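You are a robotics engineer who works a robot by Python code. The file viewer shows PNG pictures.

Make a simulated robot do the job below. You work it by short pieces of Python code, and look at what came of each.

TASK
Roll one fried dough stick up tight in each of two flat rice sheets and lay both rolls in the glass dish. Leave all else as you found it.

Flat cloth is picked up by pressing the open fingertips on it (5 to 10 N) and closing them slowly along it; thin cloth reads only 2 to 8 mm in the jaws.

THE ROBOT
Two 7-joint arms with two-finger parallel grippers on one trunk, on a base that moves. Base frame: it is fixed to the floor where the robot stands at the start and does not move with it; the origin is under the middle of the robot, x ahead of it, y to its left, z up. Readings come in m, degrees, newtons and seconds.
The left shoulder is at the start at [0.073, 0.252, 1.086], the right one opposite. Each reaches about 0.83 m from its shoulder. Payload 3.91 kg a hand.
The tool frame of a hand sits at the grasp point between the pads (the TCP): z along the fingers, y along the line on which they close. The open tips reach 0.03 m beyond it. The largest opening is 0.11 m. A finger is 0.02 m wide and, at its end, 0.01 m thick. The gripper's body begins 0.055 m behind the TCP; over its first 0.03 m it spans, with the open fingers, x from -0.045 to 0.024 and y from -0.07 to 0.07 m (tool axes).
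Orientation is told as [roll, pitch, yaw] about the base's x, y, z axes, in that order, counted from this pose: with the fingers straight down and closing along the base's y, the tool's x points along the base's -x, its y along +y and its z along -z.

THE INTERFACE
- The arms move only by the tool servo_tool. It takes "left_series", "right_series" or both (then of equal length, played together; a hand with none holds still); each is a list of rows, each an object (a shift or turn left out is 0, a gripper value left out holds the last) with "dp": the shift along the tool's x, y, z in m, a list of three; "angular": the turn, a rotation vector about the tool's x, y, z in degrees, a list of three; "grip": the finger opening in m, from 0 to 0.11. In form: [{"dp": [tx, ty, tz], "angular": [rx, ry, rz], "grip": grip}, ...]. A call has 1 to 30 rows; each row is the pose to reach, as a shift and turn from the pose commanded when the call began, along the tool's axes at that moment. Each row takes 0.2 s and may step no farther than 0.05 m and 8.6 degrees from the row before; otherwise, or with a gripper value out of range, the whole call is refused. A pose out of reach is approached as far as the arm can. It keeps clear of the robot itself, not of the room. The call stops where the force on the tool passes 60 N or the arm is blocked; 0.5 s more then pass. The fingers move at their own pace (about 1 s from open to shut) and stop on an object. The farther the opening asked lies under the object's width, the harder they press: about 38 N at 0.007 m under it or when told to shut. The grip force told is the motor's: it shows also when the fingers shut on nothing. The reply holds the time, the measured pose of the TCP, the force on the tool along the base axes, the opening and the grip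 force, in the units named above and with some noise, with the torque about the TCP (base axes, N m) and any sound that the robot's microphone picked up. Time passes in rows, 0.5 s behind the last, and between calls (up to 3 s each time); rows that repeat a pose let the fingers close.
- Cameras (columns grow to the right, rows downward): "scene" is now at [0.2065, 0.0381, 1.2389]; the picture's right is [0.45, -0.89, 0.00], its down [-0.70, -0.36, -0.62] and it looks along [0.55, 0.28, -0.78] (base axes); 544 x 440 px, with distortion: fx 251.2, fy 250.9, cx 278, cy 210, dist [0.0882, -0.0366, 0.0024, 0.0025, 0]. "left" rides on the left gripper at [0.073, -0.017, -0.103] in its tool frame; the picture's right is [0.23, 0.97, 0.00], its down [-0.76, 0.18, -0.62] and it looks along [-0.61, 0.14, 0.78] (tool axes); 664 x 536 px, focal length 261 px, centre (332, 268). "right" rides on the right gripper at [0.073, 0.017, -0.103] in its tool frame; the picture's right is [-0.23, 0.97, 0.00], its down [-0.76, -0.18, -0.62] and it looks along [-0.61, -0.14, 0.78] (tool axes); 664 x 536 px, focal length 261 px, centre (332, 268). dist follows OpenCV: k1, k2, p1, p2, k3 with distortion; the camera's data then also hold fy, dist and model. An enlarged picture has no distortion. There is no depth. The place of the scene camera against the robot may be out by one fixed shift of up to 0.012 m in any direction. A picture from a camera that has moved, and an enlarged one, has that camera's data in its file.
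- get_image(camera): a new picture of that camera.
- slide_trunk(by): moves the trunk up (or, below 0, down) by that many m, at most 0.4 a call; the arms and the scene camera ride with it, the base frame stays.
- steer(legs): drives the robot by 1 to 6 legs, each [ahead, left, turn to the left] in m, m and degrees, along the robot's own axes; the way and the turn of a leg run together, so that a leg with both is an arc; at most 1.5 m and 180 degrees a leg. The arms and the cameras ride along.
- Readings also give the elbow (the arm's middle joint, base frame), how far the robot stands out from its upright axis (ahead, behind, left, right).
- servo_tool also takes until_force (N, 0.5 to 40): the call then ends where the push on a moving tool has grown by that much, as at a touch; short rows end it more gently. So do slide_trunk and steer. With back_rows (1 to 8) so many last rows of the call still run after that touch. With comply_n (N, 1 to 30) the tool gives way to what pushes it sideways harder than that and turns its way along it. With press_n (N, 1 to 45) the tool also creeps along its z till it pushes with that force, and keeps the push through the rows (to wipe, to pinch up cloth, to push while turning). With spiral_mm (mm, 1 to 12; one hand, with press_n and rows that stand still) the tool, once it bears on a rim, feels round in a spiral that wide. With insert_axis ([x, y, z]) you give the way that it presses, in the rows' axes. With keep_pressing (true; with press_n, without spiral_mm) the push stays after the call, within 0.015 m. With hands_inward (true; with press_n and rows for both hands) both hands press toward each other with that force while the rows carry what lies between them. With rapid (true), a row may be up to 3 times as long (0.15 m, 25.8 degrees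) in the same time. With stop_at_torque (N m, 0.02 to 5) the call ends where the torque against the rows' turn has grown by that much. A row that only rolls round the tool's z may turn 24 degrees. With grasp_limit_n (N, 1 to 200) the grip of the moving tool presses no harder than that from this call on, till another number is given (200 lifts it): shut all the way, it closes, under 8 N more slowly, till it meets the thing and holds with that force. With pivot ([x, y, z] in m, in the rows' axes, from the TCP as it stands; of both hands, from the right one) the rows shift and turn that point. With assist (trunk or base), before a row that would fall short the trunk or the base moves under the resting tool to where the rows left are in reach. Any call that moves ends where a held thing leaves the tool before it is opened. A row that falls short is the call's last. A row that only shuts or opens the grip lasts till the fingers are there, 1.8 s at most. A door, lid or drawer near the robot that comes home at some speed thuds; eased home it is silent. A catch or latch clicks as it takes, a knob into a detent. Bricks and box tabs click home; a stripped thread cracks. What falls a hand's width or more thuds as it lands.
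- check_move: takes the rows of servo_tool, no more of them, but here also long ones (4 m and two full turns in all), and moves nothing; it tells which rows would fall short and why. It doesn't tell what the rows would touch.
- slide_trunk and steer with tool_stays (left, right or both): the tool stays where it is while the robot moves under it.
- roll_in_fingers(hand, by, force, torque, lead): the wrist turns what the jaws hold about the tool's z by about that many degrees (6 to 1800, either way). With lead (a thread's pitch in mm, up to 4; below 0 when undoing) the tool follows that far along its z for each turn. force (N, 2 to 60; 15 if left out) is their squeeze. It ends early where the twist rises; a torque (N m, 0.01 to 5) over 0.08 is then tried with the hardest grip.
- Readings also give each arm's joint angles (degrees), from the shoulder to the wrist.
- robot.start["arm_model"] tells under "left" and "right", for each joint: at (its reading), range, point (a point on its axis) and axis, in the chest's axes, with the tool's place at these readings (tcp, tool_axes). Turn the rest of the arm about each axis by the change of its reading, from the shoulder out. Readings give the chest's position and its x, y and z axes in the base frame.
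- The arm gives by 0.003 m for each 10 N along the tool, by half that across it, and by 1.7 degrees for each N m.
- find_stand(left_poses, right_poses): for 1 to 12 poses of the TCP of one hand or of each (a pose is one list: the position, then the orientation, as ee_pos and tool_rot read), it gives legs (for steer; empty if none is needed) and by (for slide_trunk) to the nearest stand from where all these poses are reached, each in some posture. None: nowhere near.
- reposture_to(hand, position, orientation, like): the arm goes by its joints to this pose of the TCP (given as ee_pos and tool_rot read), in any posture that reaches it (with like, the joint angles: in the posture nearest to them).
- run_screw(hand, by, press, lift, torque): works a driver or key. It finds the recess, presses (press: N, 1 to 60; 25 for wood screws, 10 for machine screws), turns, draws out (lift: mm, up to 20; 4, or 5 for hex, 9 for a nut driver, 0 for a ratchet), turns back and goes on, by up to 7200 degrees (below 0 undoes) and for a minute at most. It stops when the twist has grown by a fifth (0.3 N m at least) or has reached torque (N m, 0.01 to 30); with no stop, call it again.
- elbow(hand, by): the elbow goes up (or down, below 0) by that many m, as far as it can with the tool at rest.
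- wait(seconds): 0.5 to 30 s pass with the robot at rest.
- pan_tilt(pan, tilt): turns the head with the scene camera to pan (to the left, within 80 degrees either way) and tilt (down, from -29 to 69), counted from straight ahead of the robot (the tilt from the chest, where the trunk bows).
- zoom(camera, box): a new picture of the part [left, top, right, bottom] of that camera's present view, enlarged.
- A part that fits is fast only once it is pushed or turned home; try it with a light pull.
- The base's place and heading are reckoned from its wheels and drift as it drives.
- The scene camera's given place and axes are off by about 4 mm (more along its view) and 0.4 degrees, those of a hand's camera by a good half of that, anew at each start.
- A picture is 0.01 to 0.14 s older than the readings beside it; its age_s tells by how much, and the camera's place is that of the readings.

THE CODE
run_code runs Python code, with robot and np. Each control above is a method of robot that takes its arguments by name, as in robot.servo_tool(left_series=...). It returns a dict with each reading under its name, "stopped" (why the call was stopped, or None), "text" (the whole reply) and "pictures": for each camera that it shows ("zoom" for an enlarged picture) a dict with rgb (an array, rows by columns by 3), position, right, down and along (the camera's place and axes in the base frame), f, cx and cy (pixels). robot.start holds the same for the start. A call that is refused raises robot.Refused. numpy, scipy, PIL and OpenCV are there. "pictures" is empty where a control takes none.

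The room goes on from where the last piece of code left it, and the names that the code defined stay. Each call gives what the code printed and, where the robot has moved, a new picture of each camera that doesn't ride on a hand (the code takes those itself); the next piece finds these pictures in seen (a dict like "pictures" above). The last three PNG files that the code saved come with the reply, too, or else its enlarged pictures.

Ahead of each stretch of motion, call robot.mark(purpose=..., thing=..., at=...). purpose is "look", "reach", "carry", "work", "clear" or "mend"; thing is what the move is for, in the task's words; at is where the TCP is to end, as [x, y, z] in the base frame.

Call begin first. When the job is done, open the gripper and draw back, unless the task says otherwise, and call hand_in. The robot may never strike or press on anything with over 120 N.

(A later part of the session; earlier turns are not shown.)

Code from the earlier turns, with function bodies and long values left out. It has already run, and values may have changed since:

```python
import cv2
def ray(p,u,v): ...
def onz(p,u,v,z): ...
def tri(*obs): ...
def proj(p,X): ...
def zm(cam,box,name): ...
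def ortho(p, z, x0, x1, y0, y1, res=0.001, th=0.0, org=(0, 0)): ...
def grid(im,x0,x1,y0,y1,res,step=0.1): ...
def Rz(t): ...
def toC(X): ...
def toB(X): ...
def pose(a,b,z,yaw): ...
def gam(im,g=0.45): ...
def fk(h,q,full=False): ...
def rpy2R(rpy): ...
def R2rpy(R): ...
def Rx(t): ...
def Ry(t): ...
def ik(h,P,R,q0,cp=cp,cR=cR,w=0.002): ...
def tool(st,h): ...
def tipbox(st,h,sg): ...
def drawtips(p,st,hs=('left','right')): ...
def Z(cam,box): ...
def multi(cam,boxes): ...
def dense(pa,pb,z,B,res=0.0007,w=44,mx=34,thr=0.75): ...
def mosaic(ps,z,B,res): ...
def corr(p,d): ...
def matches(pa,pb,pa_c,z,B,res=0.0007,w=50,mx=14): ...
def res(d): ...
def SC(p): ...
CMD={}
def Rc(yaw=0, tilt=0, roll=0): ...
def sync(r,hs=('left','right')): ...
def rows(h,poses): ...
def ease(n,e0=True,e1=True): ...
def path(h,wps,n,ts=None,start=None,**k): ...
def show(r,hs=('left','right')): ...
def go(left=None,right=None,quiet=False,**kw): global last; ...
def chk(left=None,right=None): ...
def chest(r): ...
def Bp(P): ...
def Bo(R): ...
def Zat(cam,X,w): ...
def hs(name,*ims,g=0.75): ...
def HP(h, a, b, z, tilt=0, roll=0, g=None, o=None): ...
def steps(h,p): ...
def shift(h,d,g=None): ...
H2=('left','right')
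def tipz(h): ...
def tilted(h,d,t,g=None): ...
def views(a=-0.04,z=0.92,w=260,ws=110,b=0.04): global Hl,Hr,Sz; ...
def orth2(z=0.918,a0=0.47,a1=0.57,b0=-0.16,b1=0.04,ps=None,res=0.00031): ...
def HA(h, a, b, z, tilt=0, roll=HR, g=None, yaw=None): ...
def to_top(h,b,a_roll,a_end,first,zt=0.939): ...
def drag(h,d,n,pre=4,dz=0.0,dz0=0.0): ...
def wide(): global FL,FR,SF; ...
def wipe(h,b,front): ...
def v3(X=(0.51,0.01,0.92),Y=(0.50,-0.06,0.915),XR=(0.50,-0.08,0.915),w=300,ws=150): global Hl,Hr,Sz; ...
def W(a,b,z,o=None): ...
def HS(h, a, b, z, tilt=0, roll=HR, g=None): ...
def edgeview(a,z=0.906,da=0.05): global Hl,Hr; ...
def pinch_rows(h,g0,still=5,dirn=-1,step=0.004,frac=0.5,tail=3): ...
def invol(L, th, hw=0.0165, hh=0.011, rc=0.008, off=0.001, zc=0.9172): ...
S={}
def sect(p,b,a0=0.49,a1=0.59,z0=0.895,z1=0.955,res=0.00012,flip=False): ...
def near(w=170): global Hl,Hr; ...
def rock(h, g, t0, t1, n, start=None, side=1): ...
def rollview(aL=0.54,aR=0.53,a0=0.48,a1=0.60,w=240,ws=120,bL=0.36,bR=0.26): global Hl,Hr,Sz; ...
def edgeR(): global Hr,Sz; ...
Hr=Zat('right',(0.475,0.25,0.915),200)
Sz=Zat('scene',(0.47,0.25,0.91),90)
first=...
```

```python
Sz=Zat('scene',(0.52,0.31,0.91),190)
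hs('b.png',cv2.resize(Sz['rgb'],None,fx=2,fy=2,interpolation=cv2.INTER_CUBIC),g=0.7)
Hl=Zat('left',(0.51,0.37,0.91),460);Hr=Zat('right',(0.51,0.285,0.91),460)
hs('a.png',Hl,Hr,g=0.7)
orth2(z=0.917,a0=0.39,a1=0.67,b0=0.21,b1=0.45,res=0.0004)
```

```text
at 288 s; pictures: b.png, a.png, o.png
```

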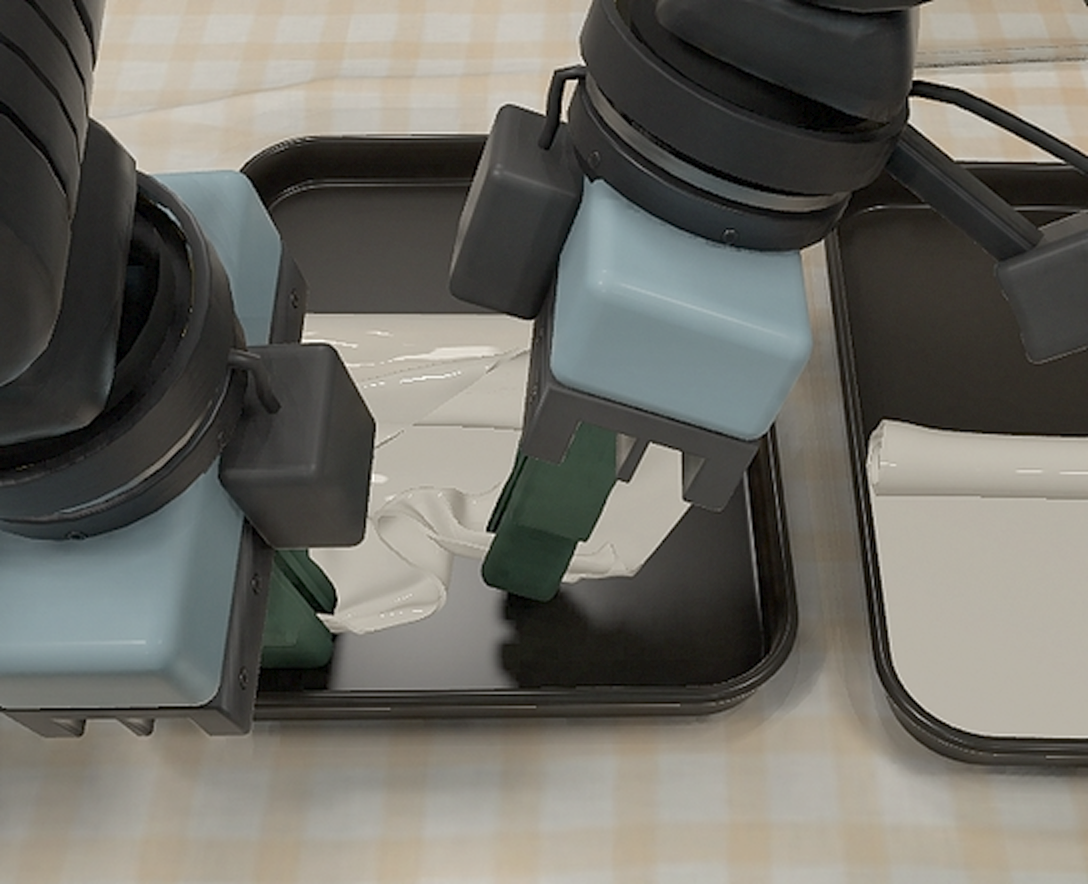

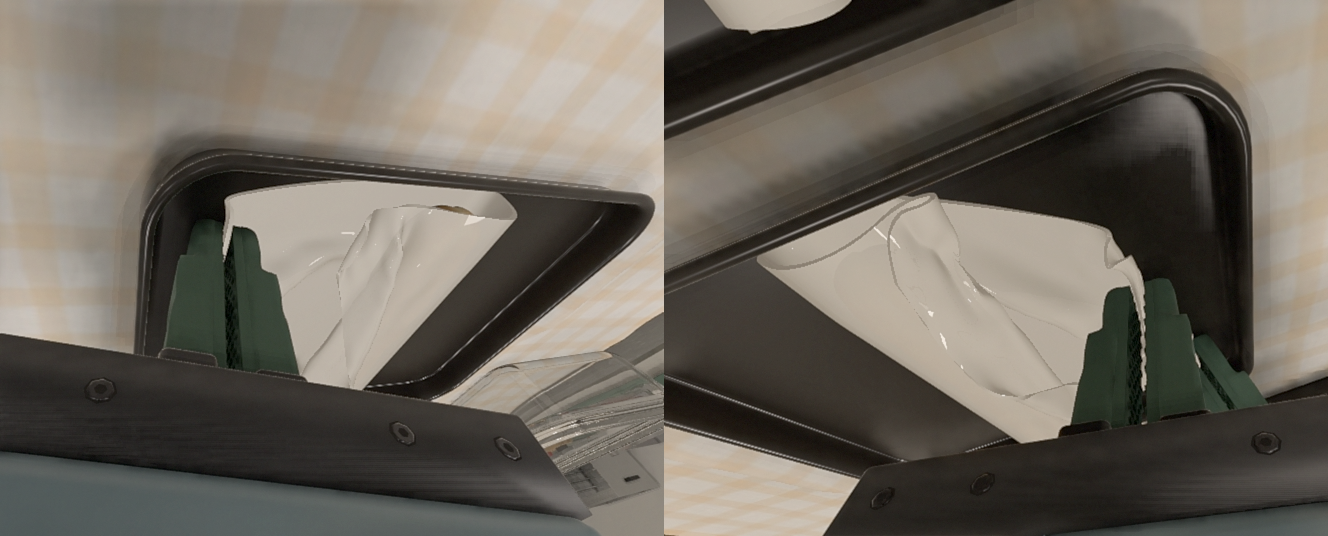

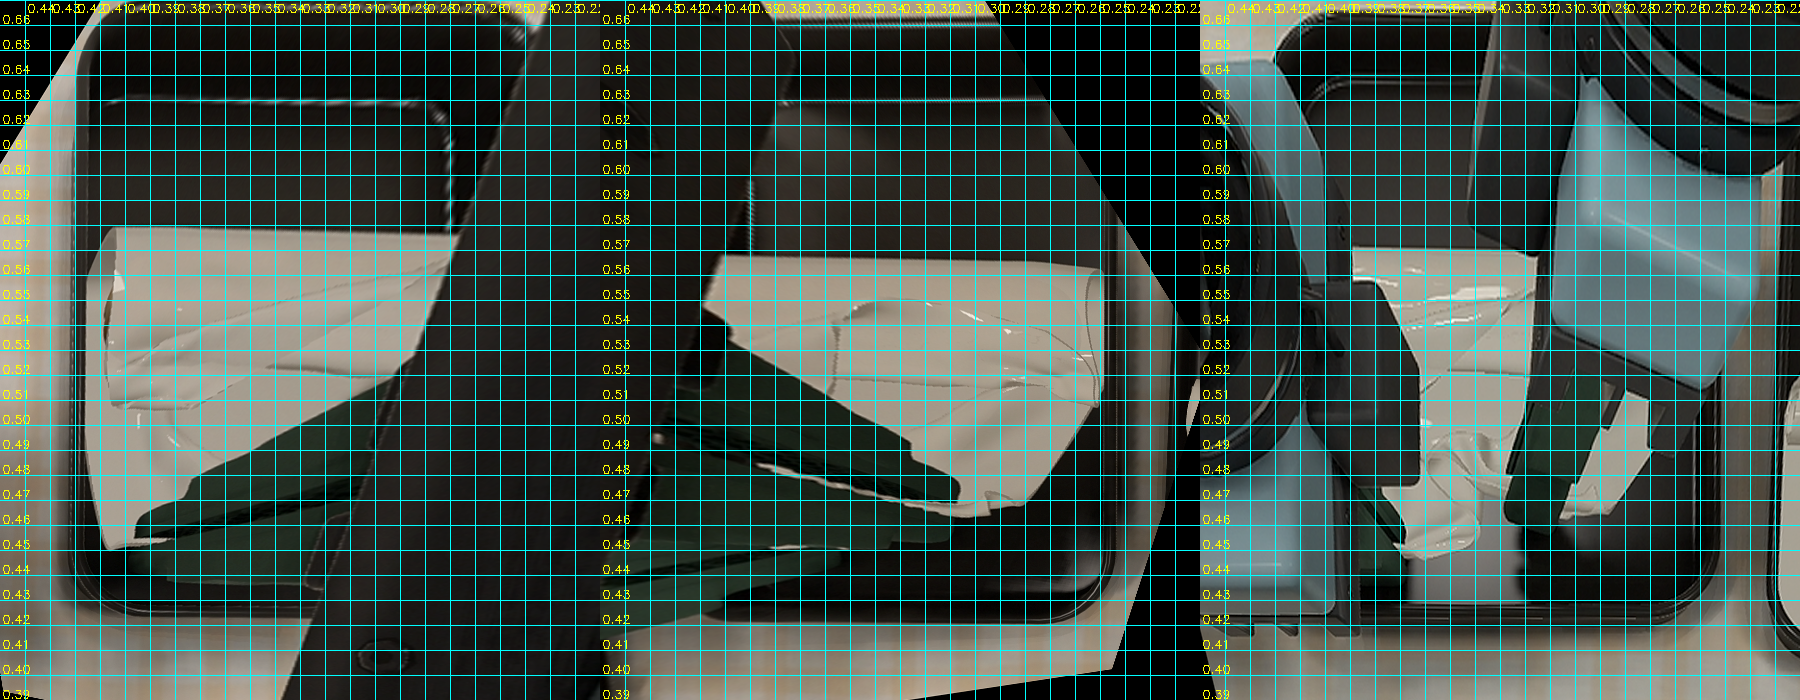

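```python
sync(last,('left',));CMD['left']=(CMD['left'][0]+0.004*CMD['left'][1][:,2],CMD['left'][1],0.0)
YAW=-1.3
n=12
S['left']=path('left',[HA('left',0.455,0.381,0.912,tilt=-11,roll=6),HA('left',0.463,0.387,0.928,tilt=-4,roll=3),HA('left',0.474,0.392,0.941,tilt=0,roll=1)],n,ts=[0,1,2,3])
S['right']=path('right',[HA('right',0.469,0.308,0.922,tilt=6,roll=15),HA('right',0.471,0.288,0.932,tilt=3,roll=7),HA('right',0.475,0.275,0.939,tilt=0,roll=1)],n,ts=[0,1,2,3])
chk(left=S['left'],right=S['right'])
robot.mark(purpose="work",thing="near flap of the rice sheet",at=Bp(S['right'][-1][0]))
r=go(left=S['left'],right=S['right'])
Sz=Zat('scene',(0.52,0.33,0.91),190)
hs('b.png',cv2.resize(Sz['rgb'],None,fx=2,fy=2,interpolation=cv2.INTER_CUBIC),g=0.7)
Hl=Zat('left',(0.51,0.385,0.92),300);Hr=Zat('right',(0.51,0.275,0.92),300)
hs('a.png',Hl,Hr,g=0.7)
orth2(z=0.917,a0=0.43,a1=0.60,b0=0.235,b1=0.435,res=0.00031)
print(toC(Hl['position']),toC(Hr['position']))
```

```text
every row is in reach
t 291.2 stopped: None ["left joints allow a turn about the tool's z of: [150.0, -190.0]", "right joints allow a turn about the tool's z of: [180.0, -160.0]"]
  left P [0.4729 0.3905 0.9659] tip [0.4729 0.39   0.9359] z [-0.0004 -0.0174 -0.9998] F [ 0.   0.4 -0.8] T [ 0.02 -0.02  0.01] gap 0.002 15.5 q [126.  27. -86. 104.  97. -94. -13.]
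  right P [0.475  0.2749 0.9673] tip [0.4748 0.2755 0.9373] z [-0.0048  0.0193 -0.9998] F [-0.1  0.2 -0.2] T [0.02 0.03 0.03] gap 0.004 17.2 q [126.  19. -86.  99.  97. -94.  -9.]
[0.4588 0.4667 1.0678] [0.457  0.2002 1.0687]
at 291 s; pictures: scene, b.png, a.png, o.png
```

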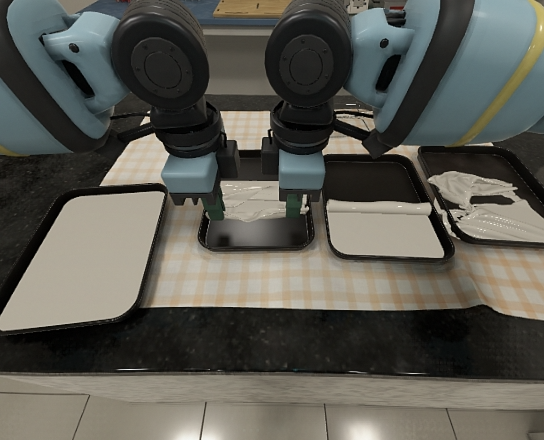

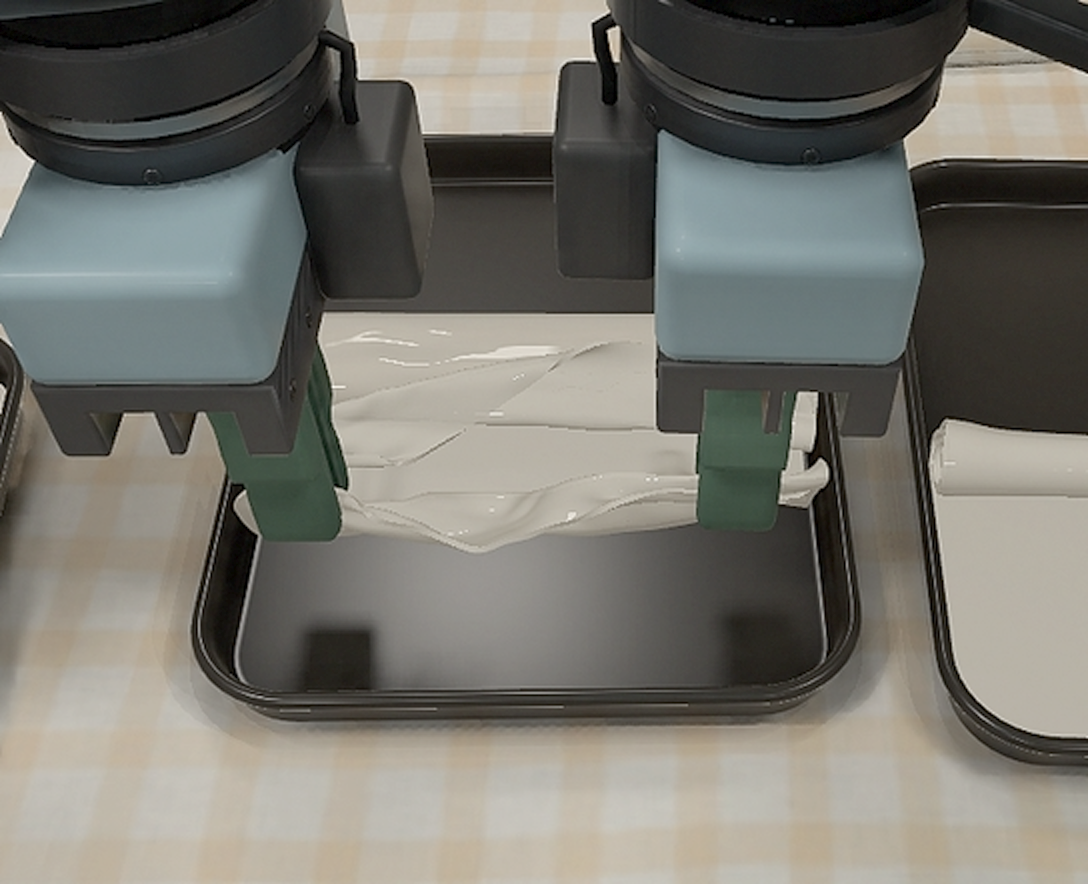

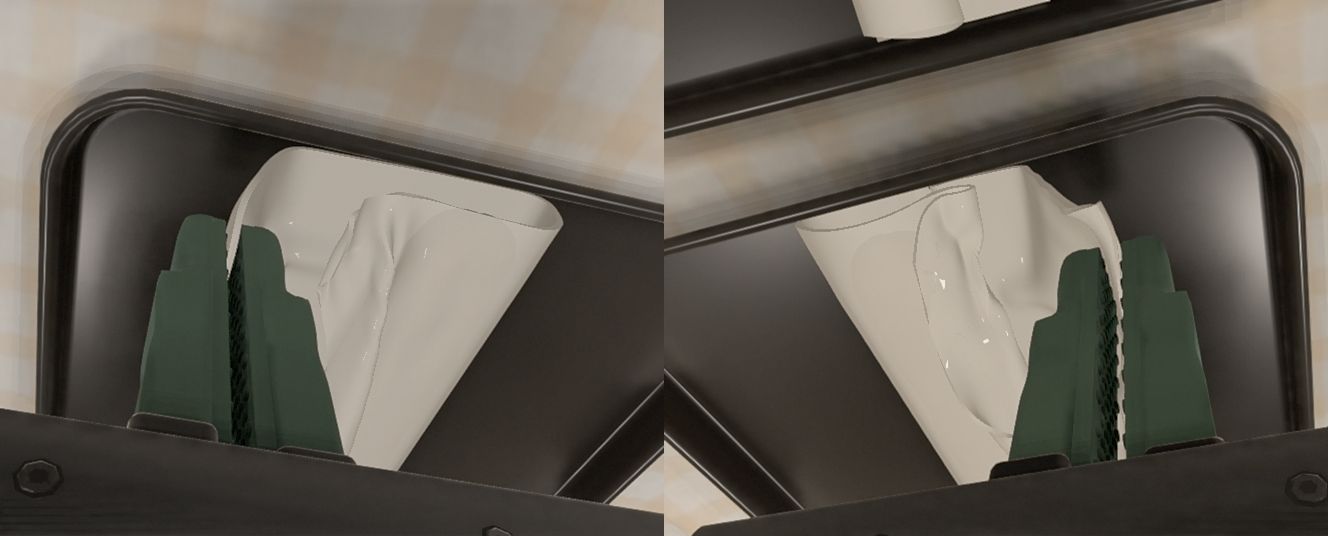

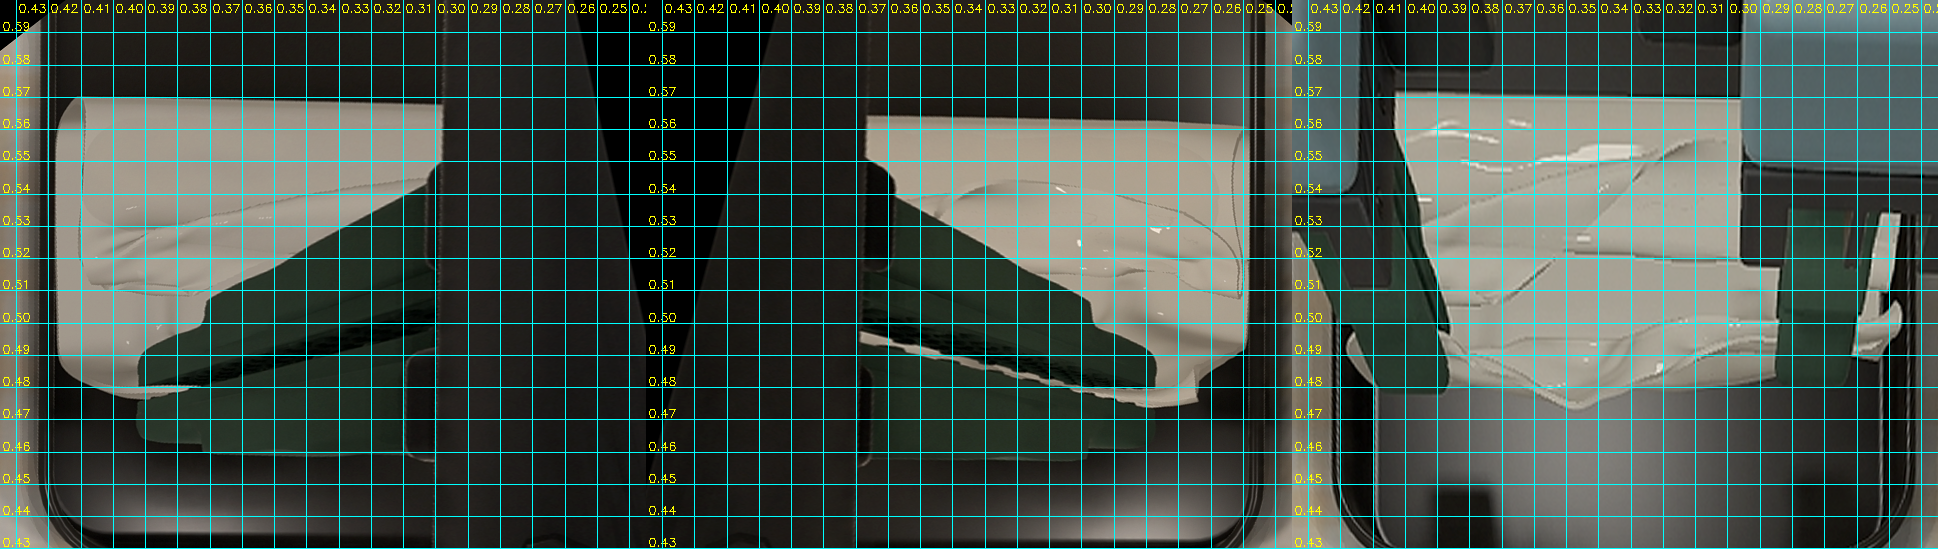

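```python
sync(last)
C={'left':(0.541,0.393),'right':(0.5385,0.274)};LL={'left':0.075,'right':0.071}
def arc2(ths,tl,n,sgn=-1,off=0.003,zc=0.9192,roll=1):
    for h in H2:
        wp=[]
        for th,t in zip(ths,tl):
            uu,z=invol(LL[h],th,off=off,zc=zc);X=np.array([C[h][0],C[h][1],z])+Rz(YAW)@np.array([sgn*uu,0,0])
            wp.append(HA(h,X[0],X[1],X[2],tilt=t,roll=roll))
        S[h]=path(h,wp,n);print(h,'end',np.round(X,4))
    print(steps('left',S['left']),steps('right',S['right']));chk(left=S['left'],right=S['right'])
arc2([48,68,92],[2,4,8],10)
robot.mark(purpose="work",thing="rice sheet round the dough stick",at=Bp(S['right'][-1][0]))
r=go(left=S['left'],right=S['right'])
rollview(0.535,0.533,a0=0.47,a1=0.60,w=280,ws=150,bL=0.385,bR=0.283)
```

```text
left end [0.5233 0.3934 0.9739]
right end [0.5207 0.2744 0.9699]
(np.float64(0.01052990237183103), np.float64(1.3359625686597925)) (np.float64(0.009579757184510705), np.float64(1.287206301445903))
every row is in reach
t 293.7 stopped: None ["left joints allow a turn about the tool's z of: [140.0, -220.0]", "right joints allow a turn about the tool's z of: [200.0, -150.0]"]
  left P [0.5291 0.3938 1.0048] tip [0.5248 0.3932 0.9751] z [-0.1415 -0.0183 -0.9898] F [-0.1 -0.2 -0.2] T [-0.04 -0.02 -0.02] gap 0.002 14.8 q [ 128.   21.  -84.   83.  104. -102.  -28.]
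  right P [0.5255 0.274  0.9995] tip [0.5213 0.2748 0.9698] z [-0.1386  0.0273 -0.99  ] F [-0.1 -0.6  0. ] T [-0.01  0.04  0.01] gap 0.004 17.0 q [ 127.   14.  -84.   78.  103. -101.  -22.]
at 294 s; pictures: scene, a.png, b.png, o.png
```

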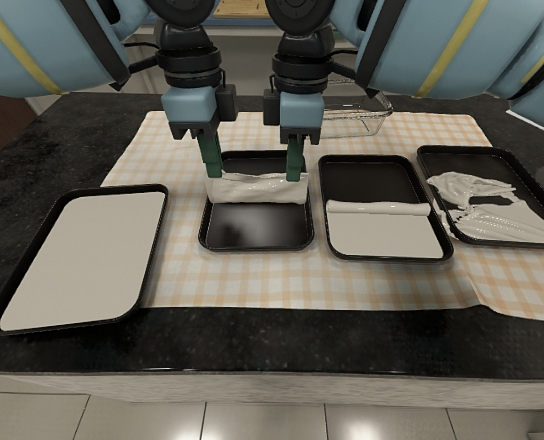

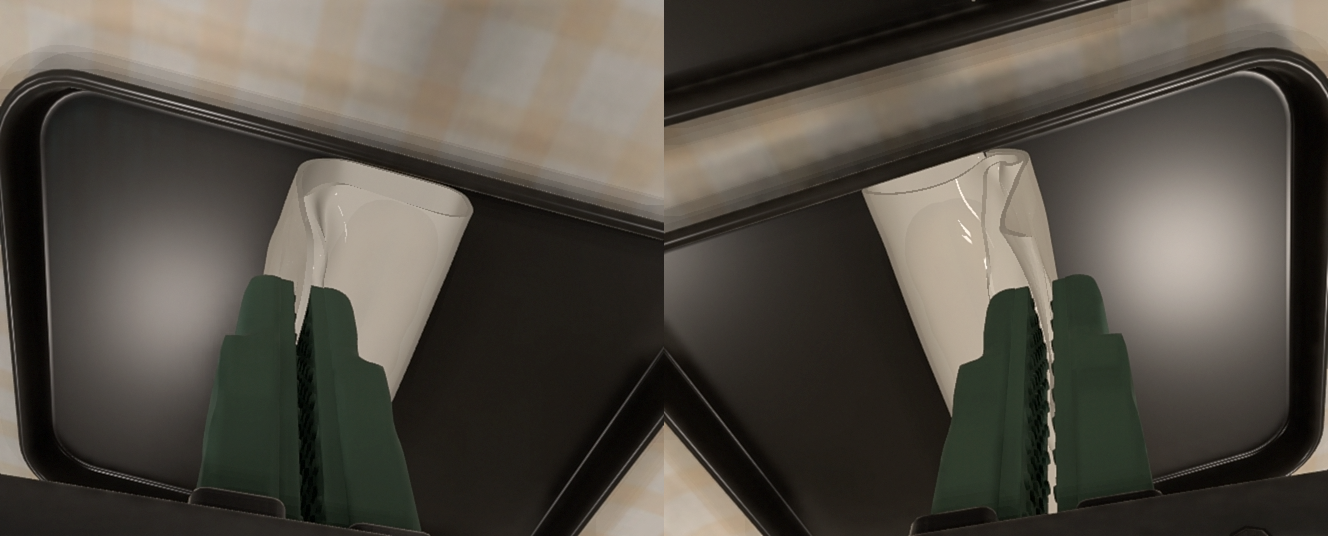

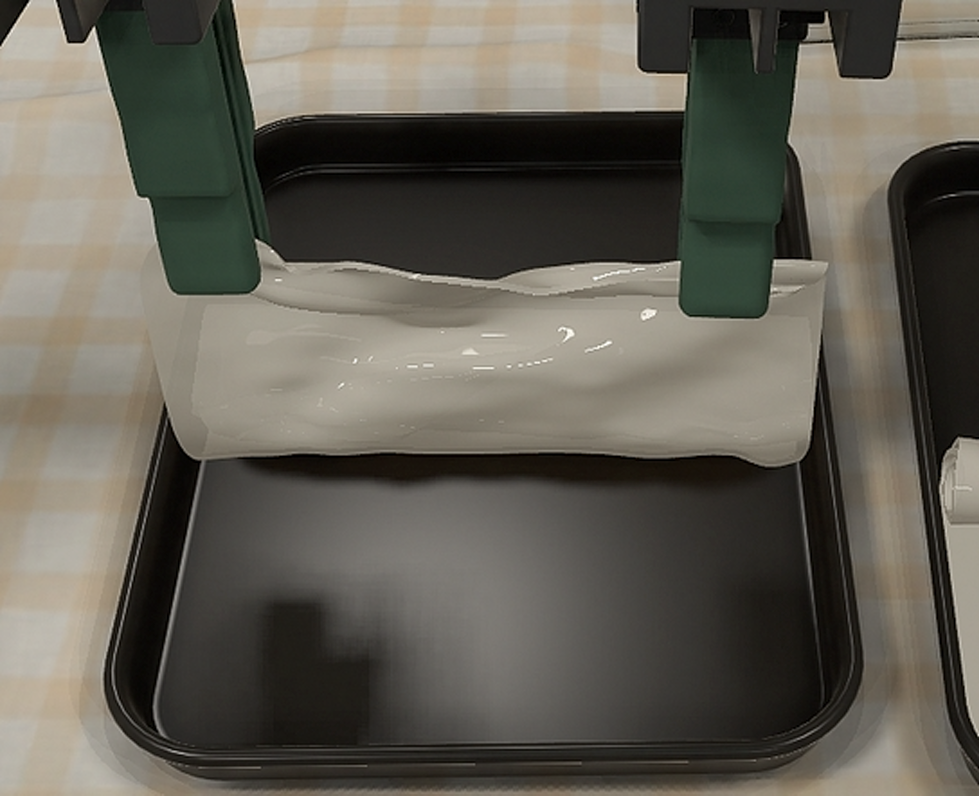

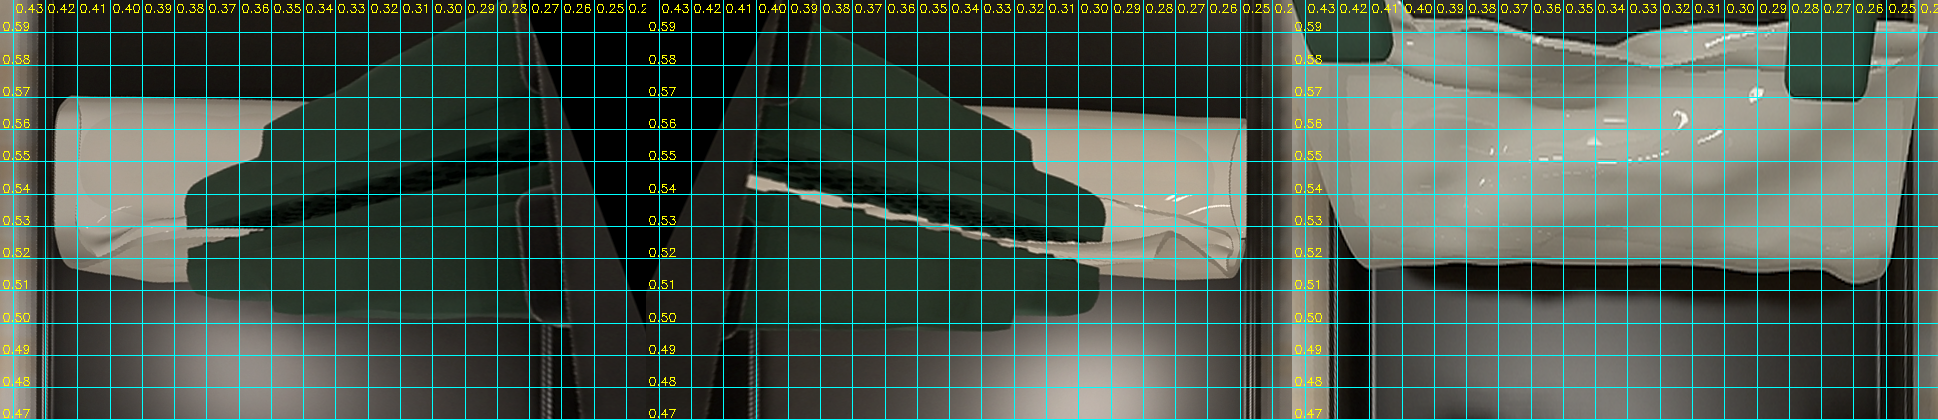

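```python
LL={'left':0.0745,'right':0.0705}
arc2([120,145,166],[12,16,19],10)
robot.mark(purpose="work",thing="rice sheet round the dough stick",at=Bp(S['right'][-1][0]))
r=go(left=S['left']+[S['left'][-1]]*2,right=S['right']+[S['right'][-1]]*2)
rollview(0.545,0.543,a0=0.49,a1=0.61,w=220,ws=130,bL=0.385,bR=0.283)
print(toC(Hl['position']),toC(Hr['position']))
```

```text
left end [0.5654 0.3924 0.9417]
right end [0.559  0.2735 0.9408]
(np.float64(0.00872652787729456), np.float64(1.6806493822142674)) (np.float64(0.00798906450685793), np.float64(1.6877155860593003))
every row is in reach
t 296.2 stopped: None ["left joints allow a turn about the tool's z of: [130.0, -220.0]", "right joints allow a turn about the tool's z of: [230.0, -130.0]"]
  left P [0.577  0.3939 0.9716] tip [0.5671 0.3936 0.9433] z [-0.3308 -0.009  -0.9437] F [-0.1 -0.9  0.2] T [ 0.01 -0.03 -0.05] gap 0.002 15.3 q [ 124.   11.  -86.   56.  105. -109.  -43.]
  right P [0.5676 0.274  0.9696] tip [0.558  0.2749 0.9412] z [-0.3199  0.0277 -0.947 ] F [ 0.2  0.6 -0.6] T [-0.01 -0.01  0.02] gap 0.0039 17.2 q [ 123.    4.  -84.   53.  104. -108.  -37.]
[0.5966 0.4673 1.0739] [0.583  0.1957 1.0714]
at 296 s; pictures: scene, a.png, b.png, o.png
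```

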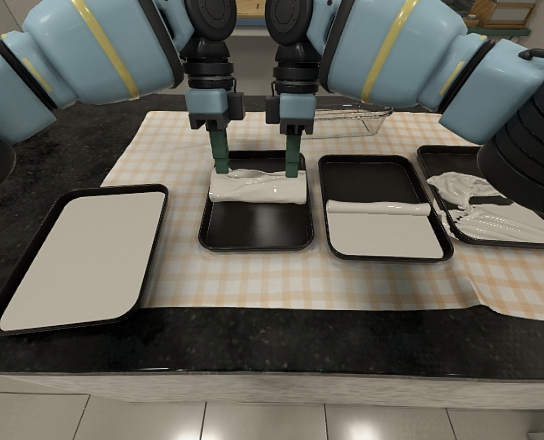

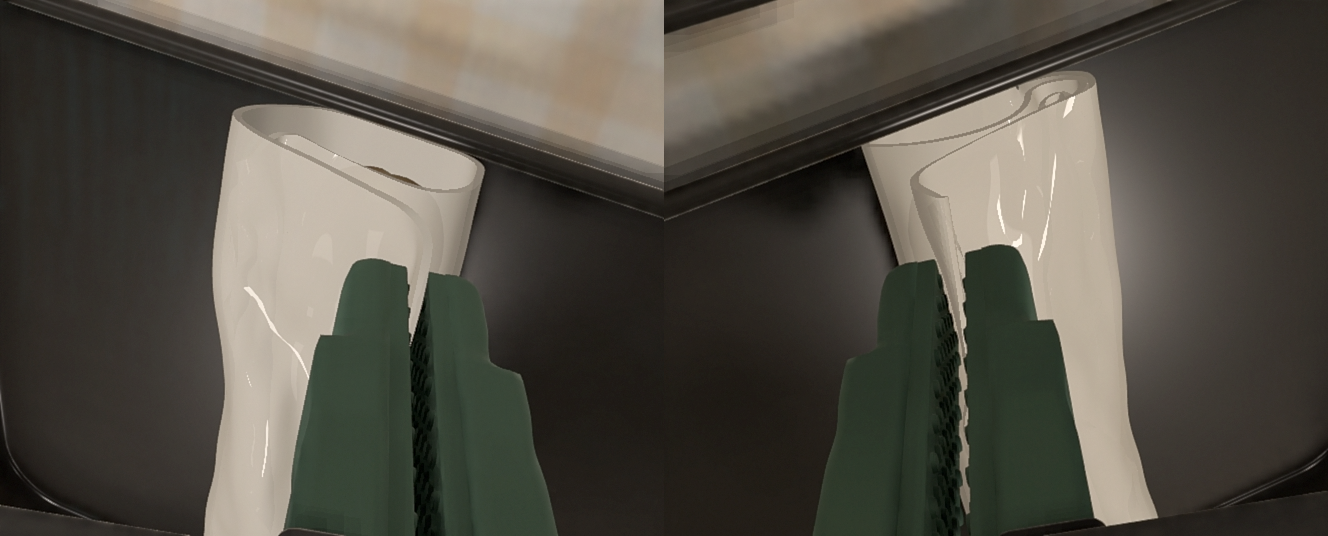

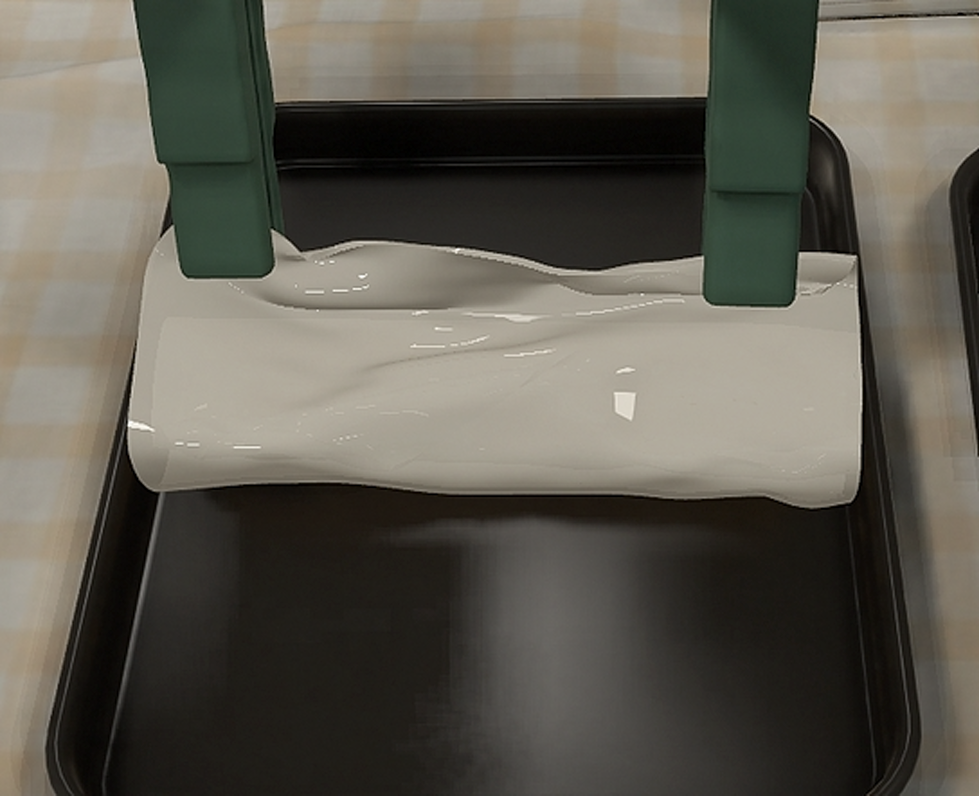

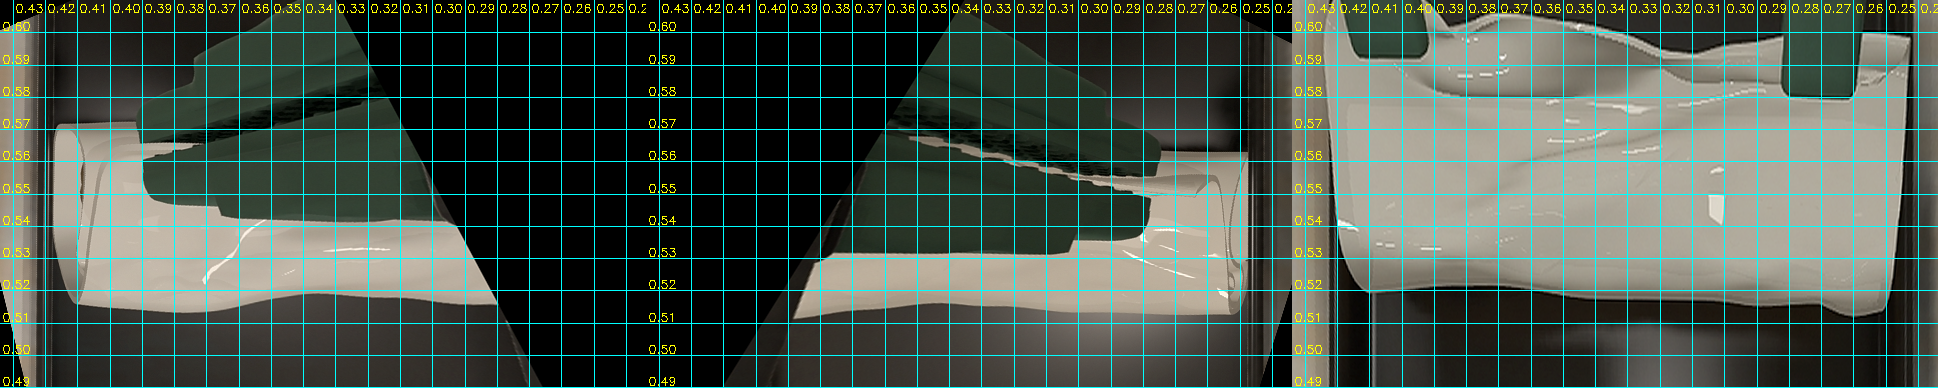

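```python
S['left']=path('left',[HA('left',0.586,0.3925,0.938,tilt=16,roll=1)],6)
S['right']=path('right',[HA('right',0.579,0.2735,0.938,tilt=16,roll=1)],6)
chk(left=S['left'],right=S['right'])
robot.mark(purpose="work",thing="rice sheet round the dough stick",at=Bp(S['right'][-1][0]))
r=go(left=S['left']+[S['left'][-1]]*2,right=S['right']+[S['right'][-1]]*2)
rollview(0.56,0.555,a0=0.50,a1=0.62,w=200,ws=130,bL=0.39,bR=0.278)
print(toC(Hl['position']),toC(Hr['position']))
```

```text
every row is in reach
t 298.2 stopped: None ["left joints allow a turn about the tool's z of: [120.0, -220.0]", "right joints allow a turn about the tool's z of: [220.0, -130.0]"]
  left P [0.5958 0.3927 0.9688] tip [0.5873 0.3925 0.94  ] z [-0.2843 -0.0076 -0.9587] F [ 0.   0.  -0.7] T [-0.04 -0.02  0.03] gap 0.002 14.9 q [ 124.    8.  -86.   50.  102. -107.  -46.]
  right P [0.5883 0.273  0.9679] tip [0.58   0.2739 0.9391] z [-0.2782  0.0312 -0.96  ] F [ 0.1  0.6 -0.4] T [-0.01 -0.01  0.  ] gap 0.004 17.0 q [ 123.    2.  -85.   47.  102. -106.  -42.]
[0.6101 0.4676 1.0689] [0.5978 0.1953 1.0696]
at 298 s; pictures: scene, a.png, b.png, o.png
```

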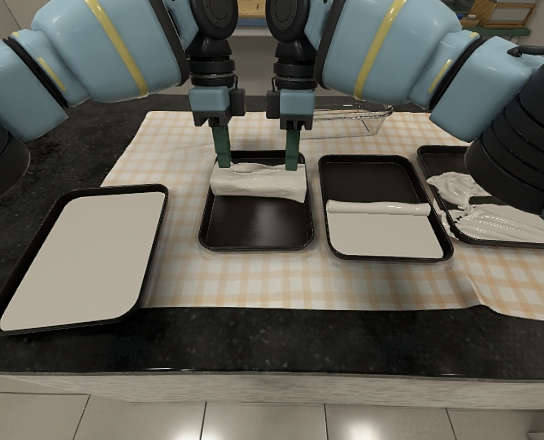

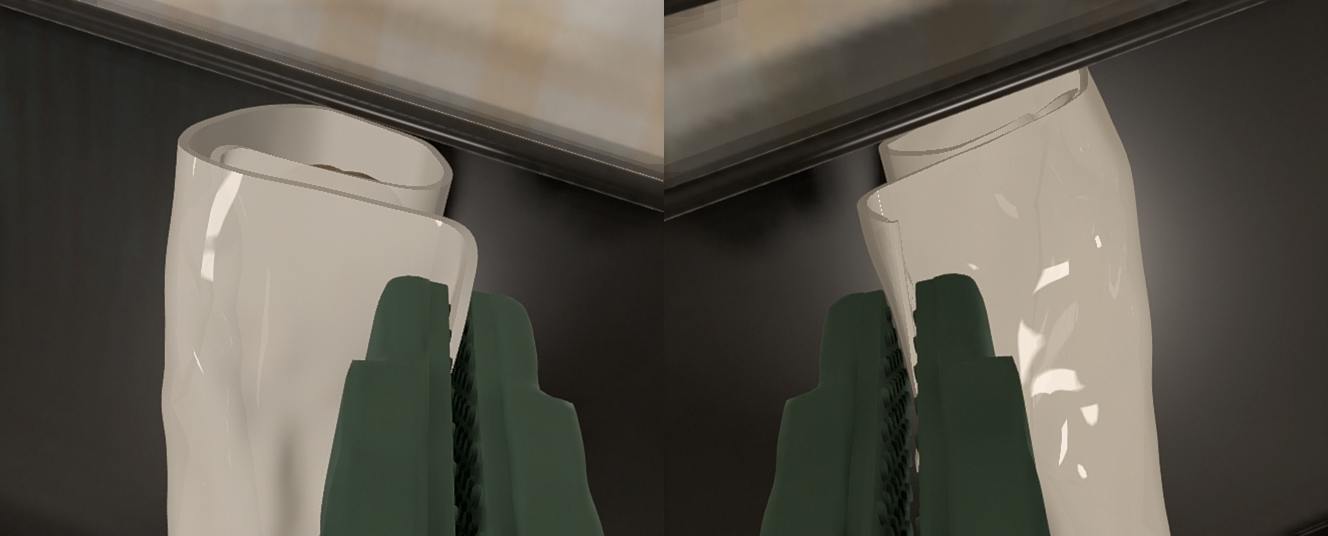

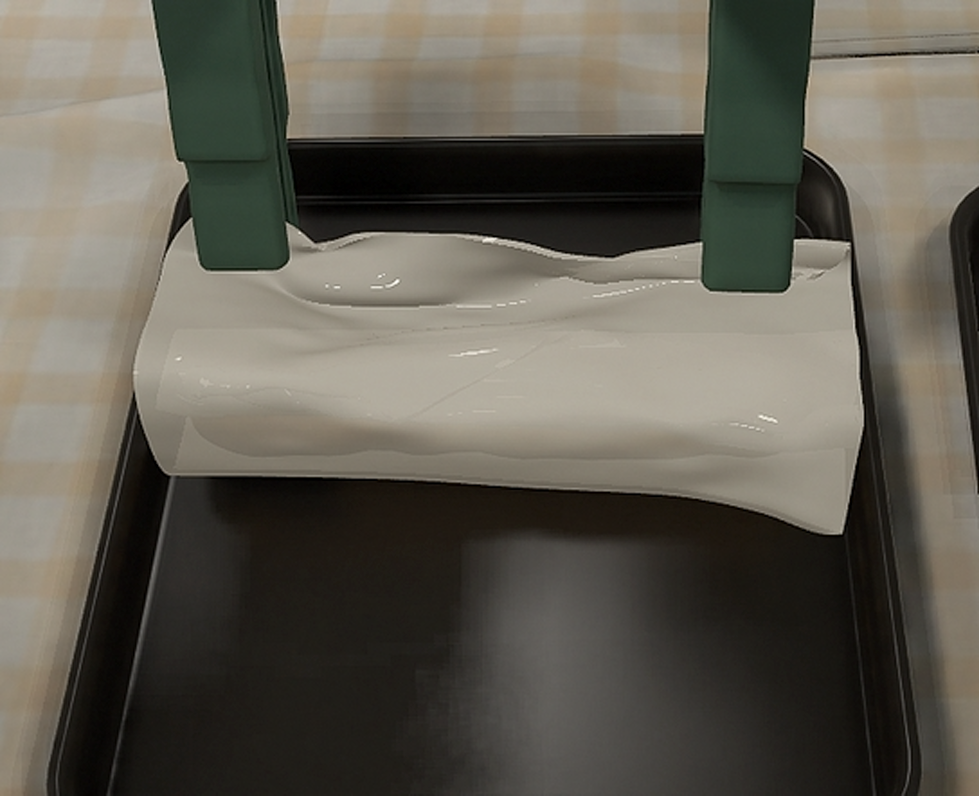

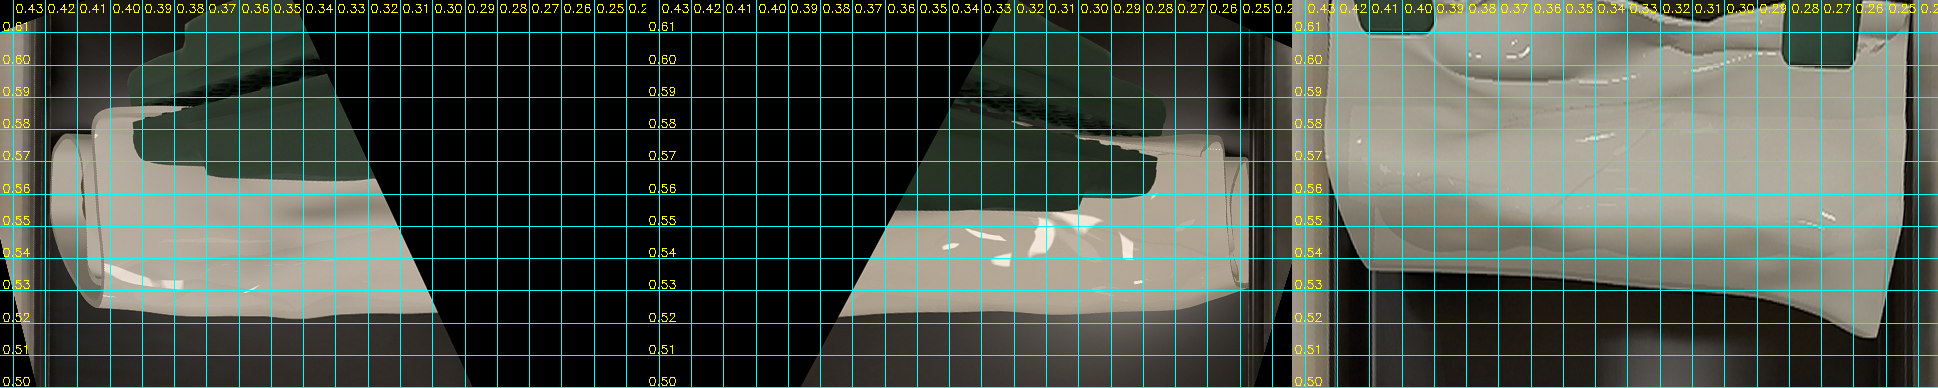

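```python
Hr=Zat('right',(0.535,0.255,0.915),100);Sz=Zat('scene',(0.535,0.262,0.912),45);hs('a.png',Hr,Sz,g=0.5)
Hl=Zat('left',(0.55,0.41,0.915),120);Sz2=Zat('scene',(0.545,0.41,0.912),45);hs('b.png',Hl,Sz2,g=0.5)
```

```text
at 298 s; pictures: a.png, b.png
```

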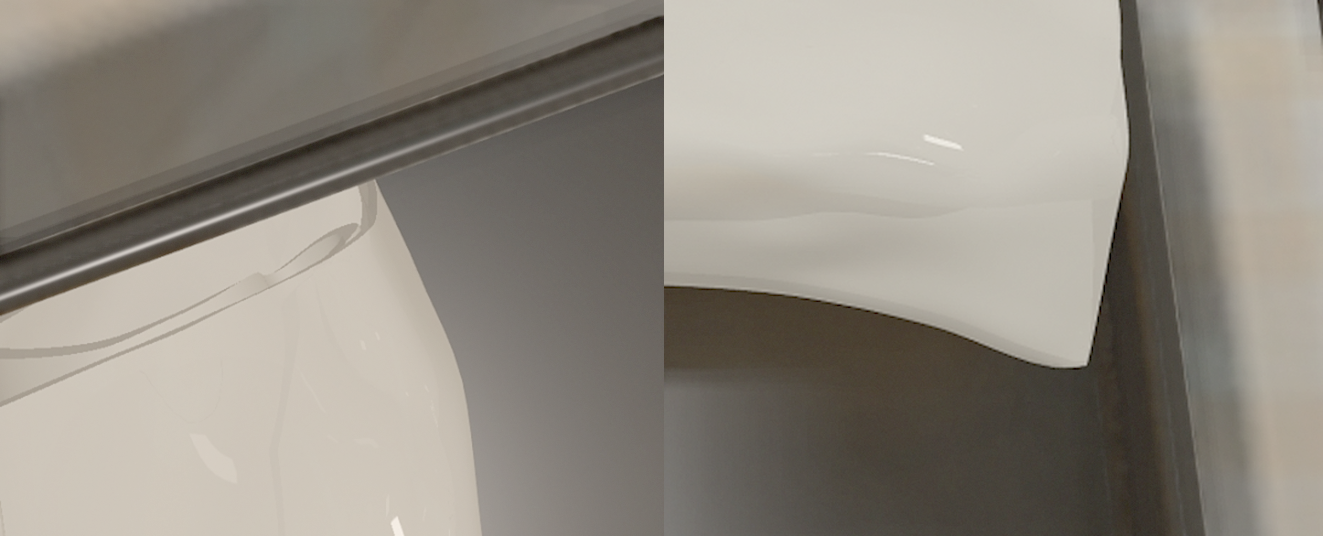

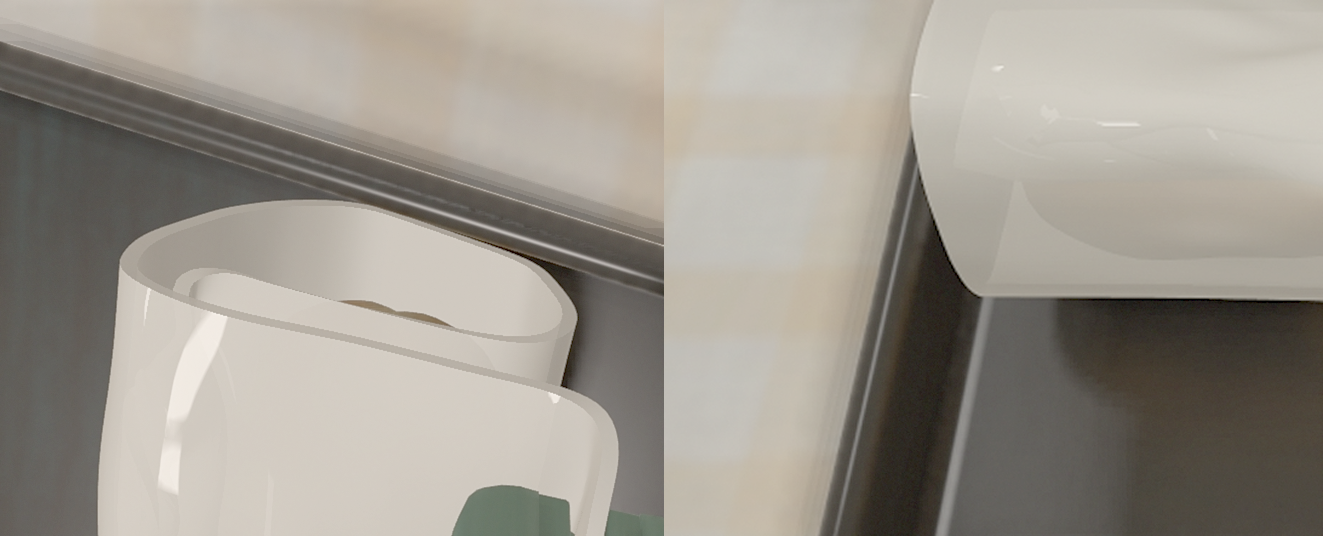

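```python
robot.mark(purpose="work",thing="rice sheet round the dough stick",at=Bp(HA('right',0.585,0.2735,0.921,tilt=12)[0]))
S['left']=path('left',[HA('left',0.5895,0.3925,0.931,tilt=14,roll=1),HA('left',0.589,0.3925,0.922,tilt=12,roll=1)],6)
S['right']=path('right',[HA('right',0.584,0.2735,0.932,tilt=14,roll=1),HA('right',0.5845,0.2735,0.924,tilt=12,roll=1)],6)
r=go(left=S['left']+[S['left'][-1]]*3,right=S['right']+[S['right'][-1]]*3,until_force=2.5)
rollview(0.56,0.555,a0=0.50,a1=0.62,w=200,ws=130,bL=0.39,bR=0.278)
print(toC(Hl['position']),toC(Hr['position']))
```

```text
t 300.1 stopped: stopped in row 7 (right hand): the force on the tool changed by as much as was asked; the commanded pose now lies on the row's line, as far along as the tool got ["left joints allow a turn about the tool's z of: [120.0, -220.0]", "right joints allow a turn about the tool's z of: [210.0, -130.0]", "stopped in row 7 (right hand): the force on the tool changed by as much as was asked; the commanded pose now lies on the row's line, as far along as the tool got"]
  left P [0.597  0.3931 0.9536] tip [0.5904 0.3928 0.9243] z [-0.2201 -0.0079 -0.9754] F [-0.7  0.5  0.1] T [-0.02 -0.03  0.  ] gap 0.002 15.3 q [ 125.   11.  -89.   56.  102. -102.  -44.]
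  right P [0.5903 0.2733 0.9565] tip [0.584  0.2742 0.9272] z [-0.2106  0.0294 -0.9771] F [-0.7 -0.3  1.7] T [-0.    0.06  0.02] gap 0.004 17.0 q [ 125.    4.  -88.   52.  102. -101.  -40.]
[0.6055 0.4664 1.0584] [0.5943 0.1972 1.059 ]
at 300 s; pictures: scene, a.png, b.png, o.png
```

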